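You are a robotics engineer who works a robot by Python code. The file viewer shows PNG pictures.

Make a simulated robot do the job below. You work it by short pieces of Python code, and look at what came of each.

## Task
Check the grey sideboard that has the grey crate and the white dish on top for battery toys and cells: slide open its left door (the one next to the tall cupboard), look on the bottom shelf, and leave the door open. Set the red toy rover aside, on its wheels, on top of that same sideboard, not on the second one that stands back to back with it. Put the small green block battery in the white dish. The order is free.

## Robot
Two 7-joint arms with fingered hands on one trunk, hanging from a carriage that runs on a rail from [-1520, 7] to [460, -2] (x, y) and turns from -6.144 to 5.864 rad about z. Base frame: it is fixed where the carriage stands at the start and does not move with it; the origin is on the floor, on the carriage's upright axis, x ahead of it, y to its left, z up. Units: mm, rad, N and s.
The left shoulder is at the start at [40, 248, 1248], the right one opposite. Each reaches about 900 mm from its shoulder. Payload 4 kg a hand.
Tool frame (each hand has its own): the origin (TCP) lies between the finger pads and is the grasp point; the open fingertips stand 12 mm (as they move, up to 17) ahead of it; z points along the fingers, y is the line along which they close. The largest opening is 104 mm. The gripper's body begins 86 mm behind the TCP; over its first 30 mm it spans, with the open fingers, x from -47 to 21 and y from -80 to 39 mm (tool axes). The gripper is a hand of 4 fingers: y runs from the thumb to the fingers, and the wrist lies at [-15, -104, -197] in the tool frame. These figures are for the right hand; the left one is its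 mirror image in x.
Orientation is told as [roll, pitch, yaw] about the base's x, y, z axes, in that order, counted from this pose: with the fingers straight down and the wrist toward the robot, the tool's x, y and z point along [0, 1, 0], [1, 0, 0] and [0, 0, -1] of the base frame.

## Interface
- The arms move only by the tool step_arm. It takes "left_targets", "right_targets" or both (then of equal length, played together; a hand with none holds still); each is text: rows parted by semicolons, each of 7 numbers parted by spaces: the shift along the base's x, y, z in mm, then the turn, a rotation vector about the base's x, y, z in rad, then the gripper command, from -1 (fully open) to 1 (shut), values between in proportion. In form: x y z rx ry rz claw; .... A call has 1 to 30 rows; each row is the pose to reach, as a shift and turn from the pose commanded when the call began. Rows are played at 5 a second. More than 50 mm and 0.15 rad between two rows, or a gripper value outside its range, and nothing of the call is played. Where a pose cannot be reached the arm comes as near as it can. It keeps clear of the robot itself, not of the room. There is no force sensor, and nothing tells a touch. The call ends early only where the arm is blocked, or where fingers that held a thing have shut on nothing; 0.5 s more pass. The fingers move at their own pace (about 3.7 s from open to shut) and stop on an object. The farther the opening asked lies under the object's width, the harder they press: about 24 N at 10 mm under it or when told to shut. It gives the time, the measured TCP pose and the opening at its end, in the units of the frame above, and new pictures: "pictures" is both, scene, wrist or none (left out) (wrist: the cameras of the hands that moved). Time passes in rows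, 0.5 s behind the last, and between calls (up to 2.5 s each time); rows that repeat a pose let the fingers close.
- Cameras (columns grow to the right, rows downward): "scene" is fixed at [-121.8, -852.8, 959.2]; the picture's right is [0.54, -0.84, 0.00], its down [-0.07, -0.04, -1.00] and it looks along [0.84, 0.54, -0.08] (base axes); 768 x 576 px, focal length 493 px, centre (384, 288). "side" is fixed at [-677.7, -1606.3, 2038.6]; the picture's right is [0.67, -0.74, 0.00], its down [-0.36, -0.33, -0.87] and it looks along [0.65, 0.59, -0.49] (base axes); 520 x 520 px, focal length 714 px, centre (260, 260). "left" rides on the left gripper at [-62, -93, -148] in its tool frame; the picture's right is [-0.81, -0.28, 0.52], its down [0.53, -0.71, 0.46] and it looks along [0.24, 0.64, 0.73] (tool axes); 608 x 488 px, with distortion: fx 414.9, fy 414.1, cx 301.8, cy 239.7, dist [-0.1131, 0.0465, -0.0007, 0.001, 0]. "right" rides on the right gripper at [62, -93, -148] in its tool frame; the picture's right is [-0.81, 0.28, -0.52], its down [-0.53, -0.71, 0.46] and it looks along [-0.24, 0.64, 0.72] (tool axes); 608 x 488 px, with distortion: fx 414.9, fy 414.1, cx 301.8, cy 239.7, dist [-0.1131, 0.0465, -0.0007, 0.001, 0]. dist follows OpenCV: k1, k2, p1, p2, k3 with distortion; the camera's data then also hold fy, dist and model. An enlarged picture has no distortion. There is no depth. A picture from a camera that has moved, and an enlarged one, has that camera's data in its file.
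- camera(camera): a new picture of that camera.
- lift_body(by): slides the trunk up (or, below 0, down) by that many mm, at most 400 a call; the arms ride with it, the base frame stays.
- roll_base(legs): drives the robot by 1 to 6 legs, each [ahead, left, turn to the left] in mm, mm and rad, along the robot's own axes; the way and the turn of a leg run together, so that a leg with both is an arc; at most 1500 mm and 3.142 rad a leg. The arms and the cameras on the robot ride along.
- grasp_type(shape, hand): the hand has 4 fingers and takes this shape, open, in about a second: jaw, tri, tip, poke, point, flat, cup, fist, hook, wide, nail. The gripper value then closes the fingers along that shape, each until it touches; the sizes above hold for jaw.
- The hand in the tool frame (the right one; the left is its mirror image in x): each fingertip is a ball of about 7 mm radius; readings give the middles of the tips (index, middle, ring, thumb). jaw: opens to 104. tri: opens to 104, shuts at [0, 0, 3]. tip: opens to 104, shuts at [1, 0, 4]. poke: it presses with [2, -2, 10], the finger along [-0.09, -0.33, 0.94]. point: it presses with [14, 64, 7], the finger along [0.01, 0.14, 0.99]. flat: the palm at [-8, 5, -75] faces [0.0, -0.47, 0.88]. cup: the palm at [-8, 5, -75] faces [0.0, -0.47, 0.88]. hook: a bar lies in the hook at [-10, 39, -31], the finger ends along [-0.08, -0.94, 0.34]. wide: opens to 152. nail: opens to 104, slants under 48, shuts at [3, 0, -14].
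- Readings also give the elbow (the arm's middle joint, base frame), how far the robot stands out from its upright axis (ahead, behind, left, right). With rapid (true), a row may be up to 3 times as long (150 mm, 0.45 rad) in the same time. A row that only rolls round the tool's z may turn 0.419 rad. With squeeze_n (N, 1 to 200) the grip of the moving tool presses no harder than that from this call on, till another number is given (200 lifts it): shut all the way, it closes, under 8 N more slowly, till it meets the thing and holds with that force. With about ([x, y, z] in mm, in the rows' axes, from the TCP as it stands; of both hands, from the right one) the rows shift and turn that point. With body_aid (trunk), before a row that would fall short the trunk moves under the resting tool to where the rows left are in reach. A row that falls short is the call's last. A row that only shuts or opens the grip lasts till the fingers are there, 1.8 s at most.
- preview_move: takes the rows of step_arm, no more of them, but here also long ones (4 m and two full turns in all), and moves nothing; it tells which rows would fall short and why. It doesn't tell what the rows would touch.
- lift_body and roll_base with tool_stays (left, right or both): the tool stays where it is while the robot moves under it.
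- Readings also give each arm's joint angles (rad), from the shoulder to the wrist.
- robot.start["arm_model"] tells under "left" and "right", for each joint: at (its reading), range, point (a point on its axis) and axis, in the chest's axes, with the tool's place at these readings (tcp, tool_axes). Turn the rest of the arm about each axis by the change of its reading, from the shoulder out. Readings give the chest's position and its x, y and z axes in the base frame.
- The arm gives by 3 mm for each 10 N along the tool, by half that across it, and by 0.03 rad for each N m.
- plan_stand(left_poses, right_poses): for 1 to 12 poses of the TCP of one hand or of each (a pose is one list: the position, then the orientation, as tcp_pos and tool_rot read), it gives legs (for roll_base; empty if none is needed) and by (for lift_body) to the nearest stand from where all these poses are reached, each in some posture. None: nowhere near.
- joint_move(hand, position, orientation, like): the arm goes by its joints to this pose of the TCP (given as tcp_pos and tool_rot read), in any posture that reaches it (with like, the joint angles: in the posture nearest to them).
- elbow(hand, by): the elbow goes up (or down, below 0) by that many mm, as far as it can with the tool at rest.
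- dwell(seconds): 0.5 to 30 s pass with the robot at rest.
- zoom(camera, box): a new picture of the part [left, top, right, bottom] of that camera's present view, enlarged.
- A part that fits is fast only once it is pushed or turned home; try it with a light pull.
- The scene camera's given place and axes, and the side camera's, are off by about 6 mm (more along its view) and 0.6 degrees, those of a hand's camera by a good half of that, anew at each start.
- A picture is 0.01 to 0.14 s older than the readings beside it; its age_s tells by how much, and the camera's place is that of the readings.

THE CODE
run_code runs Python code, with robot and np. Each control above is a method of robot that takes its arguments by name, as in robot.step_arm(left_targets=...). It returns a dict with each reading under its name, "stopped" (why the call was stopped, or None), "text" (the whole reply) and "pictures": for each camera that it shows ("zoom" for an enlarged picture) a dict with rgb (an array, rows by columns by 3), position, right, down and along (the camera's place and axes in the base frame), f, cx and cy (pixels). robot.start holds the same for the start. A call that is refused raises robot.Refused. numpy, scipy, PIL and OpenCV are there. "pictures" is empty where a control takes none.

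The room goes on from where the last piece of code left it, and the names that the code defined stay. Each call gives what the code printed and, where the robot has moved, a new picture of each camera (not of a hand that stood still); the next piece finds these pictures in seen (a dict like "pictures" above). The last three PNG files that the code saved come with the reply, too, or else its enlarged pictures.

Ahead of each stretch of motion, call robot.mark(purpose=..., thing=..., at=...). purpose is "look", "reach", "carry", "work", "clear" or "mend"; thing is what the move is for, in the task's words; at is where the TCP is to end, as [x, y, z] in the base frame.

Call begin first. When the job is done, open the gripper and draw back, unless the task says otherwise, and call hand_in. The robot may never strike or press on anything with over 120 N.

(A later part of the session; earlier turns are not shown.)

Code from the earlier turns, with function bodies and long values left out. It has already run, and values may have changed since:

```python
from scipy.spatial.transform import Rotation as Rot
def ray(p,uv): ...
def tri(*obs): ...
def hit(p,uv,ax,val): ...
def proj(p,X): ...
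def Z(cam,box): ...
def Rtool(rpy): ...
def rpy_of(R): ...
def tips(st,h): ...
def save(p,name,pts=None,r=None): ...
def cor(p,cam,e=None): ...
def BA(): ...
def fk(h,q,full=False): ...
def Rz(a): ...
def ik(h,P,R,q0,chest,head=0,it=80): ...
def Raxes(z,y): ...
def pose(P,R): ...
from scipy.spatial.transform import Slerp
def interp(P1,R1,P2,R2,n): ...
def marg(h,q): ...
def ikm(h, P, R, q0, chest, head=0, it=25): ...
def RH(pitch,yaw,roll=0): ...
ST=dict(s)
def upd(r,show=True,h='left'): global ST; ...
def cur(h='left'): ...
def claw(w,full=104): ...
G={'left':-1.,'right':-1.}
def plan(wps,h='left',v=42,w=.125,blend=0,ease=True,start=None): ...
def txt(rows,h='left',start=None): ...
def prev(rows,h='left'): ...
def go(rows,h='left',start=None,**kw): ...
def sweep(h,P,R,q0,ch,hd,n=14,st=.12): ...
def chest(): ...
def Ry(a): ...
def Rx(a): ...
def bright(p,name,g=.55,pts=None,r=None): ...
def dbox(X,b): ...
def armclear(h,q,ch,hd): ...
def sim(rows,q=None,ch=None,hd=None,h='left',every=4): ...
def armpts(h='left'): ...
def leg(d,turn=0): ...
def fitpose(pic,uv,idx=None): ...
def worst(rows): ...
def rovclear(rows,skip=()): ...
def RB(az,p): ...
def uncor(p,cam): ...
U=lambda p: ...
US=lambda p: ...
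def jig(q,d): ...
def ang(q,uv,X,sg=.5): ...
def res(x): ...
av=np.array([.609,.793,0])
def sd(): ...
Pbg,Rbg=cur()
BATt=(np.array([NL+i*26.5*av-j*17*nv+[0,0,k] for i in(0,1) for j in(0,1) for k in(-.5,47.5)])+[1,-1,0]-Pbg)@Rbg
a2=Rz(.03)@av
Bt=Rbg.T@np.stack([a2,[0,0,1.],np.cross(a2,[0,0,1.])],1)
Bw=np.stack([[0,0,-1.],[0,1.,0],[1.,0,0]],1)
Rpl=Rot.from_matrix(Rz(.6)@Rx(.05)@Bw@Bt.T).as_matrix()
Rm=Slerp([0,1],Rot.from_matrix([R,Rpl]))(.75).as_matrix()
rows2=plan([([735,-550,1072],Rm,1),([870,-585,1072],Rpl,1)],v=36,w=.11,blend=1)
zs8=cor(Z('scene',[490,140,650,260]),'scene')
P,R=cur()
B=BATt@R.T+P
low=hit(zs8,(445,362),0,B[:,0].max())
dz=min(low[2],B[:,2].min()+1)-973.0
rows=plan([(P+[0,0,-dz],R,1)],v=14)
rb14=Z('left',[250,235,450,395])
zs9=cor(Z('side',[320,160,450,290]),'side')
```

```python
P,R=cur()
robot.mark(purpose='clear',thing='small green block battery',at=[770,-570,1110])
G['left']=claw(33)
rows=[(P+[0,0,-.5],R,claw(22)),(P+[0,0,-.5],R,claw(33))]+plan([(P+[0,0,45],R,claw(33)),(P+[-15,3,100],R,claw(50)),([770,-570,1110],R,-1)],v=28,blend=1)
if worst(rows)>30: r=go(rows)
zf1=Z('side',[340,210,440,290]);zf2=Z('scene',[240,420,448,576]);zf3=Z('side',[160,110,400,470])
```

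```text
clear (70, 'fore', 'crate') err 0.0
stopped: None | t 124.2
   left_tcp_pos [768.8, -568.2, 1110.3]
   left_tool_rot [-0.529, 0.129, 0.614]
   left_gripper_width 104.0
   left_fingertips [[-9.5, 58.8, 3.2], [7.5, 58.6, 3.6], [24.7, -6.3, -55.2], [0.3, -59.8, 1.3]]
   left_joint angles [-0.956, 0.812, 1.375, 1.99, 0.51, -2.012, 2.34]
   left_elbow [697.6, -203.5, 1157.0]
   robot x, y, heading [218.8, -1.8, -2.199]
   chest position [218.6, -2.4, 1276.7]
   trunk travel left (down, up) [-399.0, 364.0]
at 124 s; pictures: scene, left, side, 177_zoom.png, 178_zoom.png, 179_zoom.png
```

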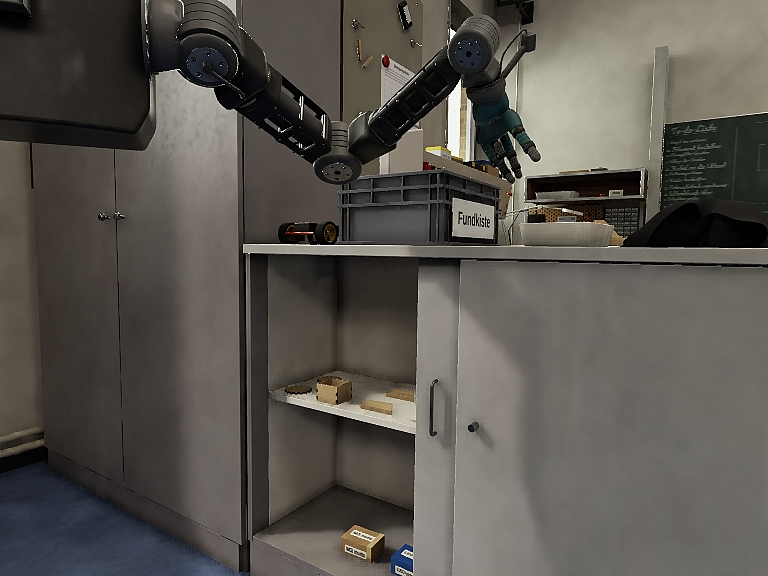

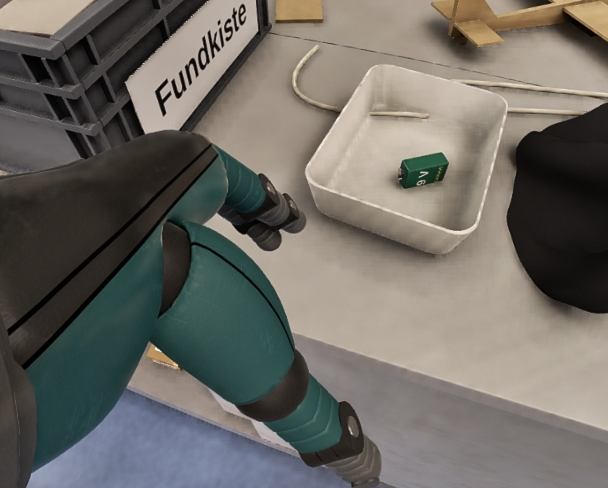

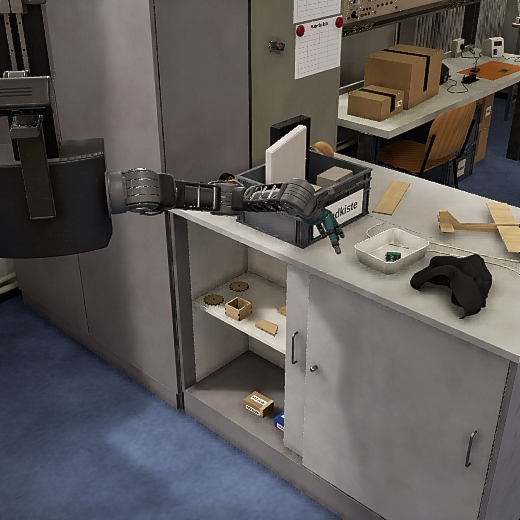

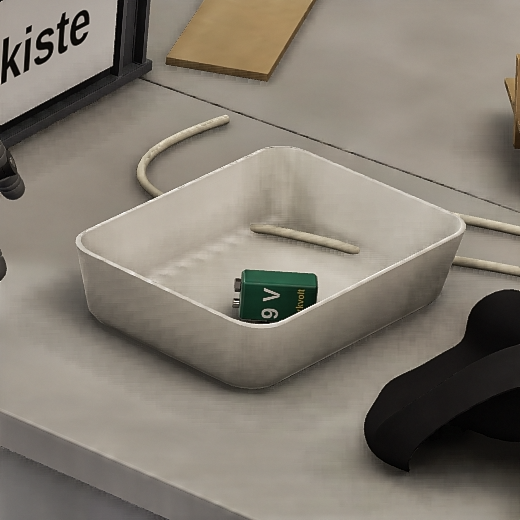

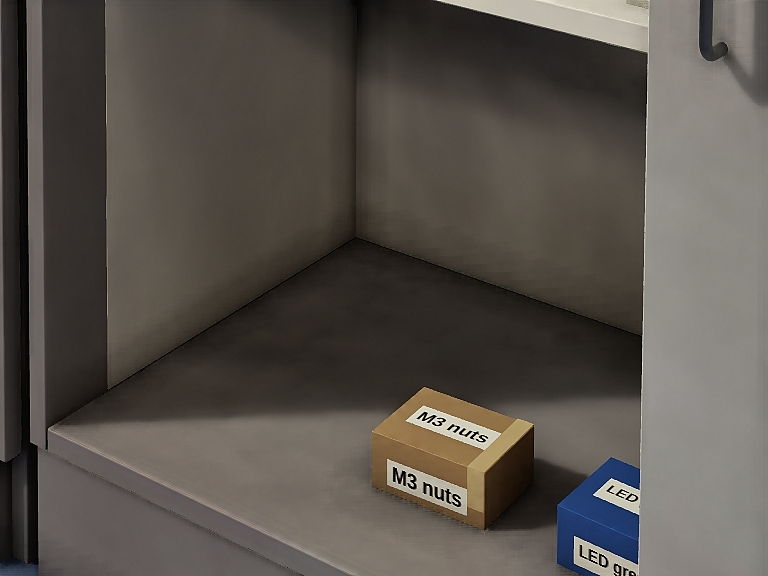

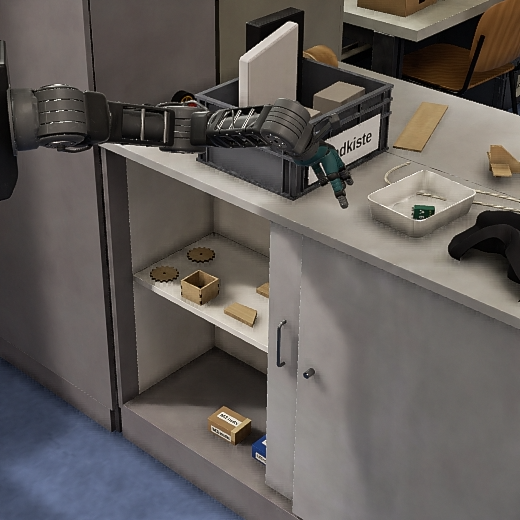

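Request:
hand_in()

```text
Handed in.
```

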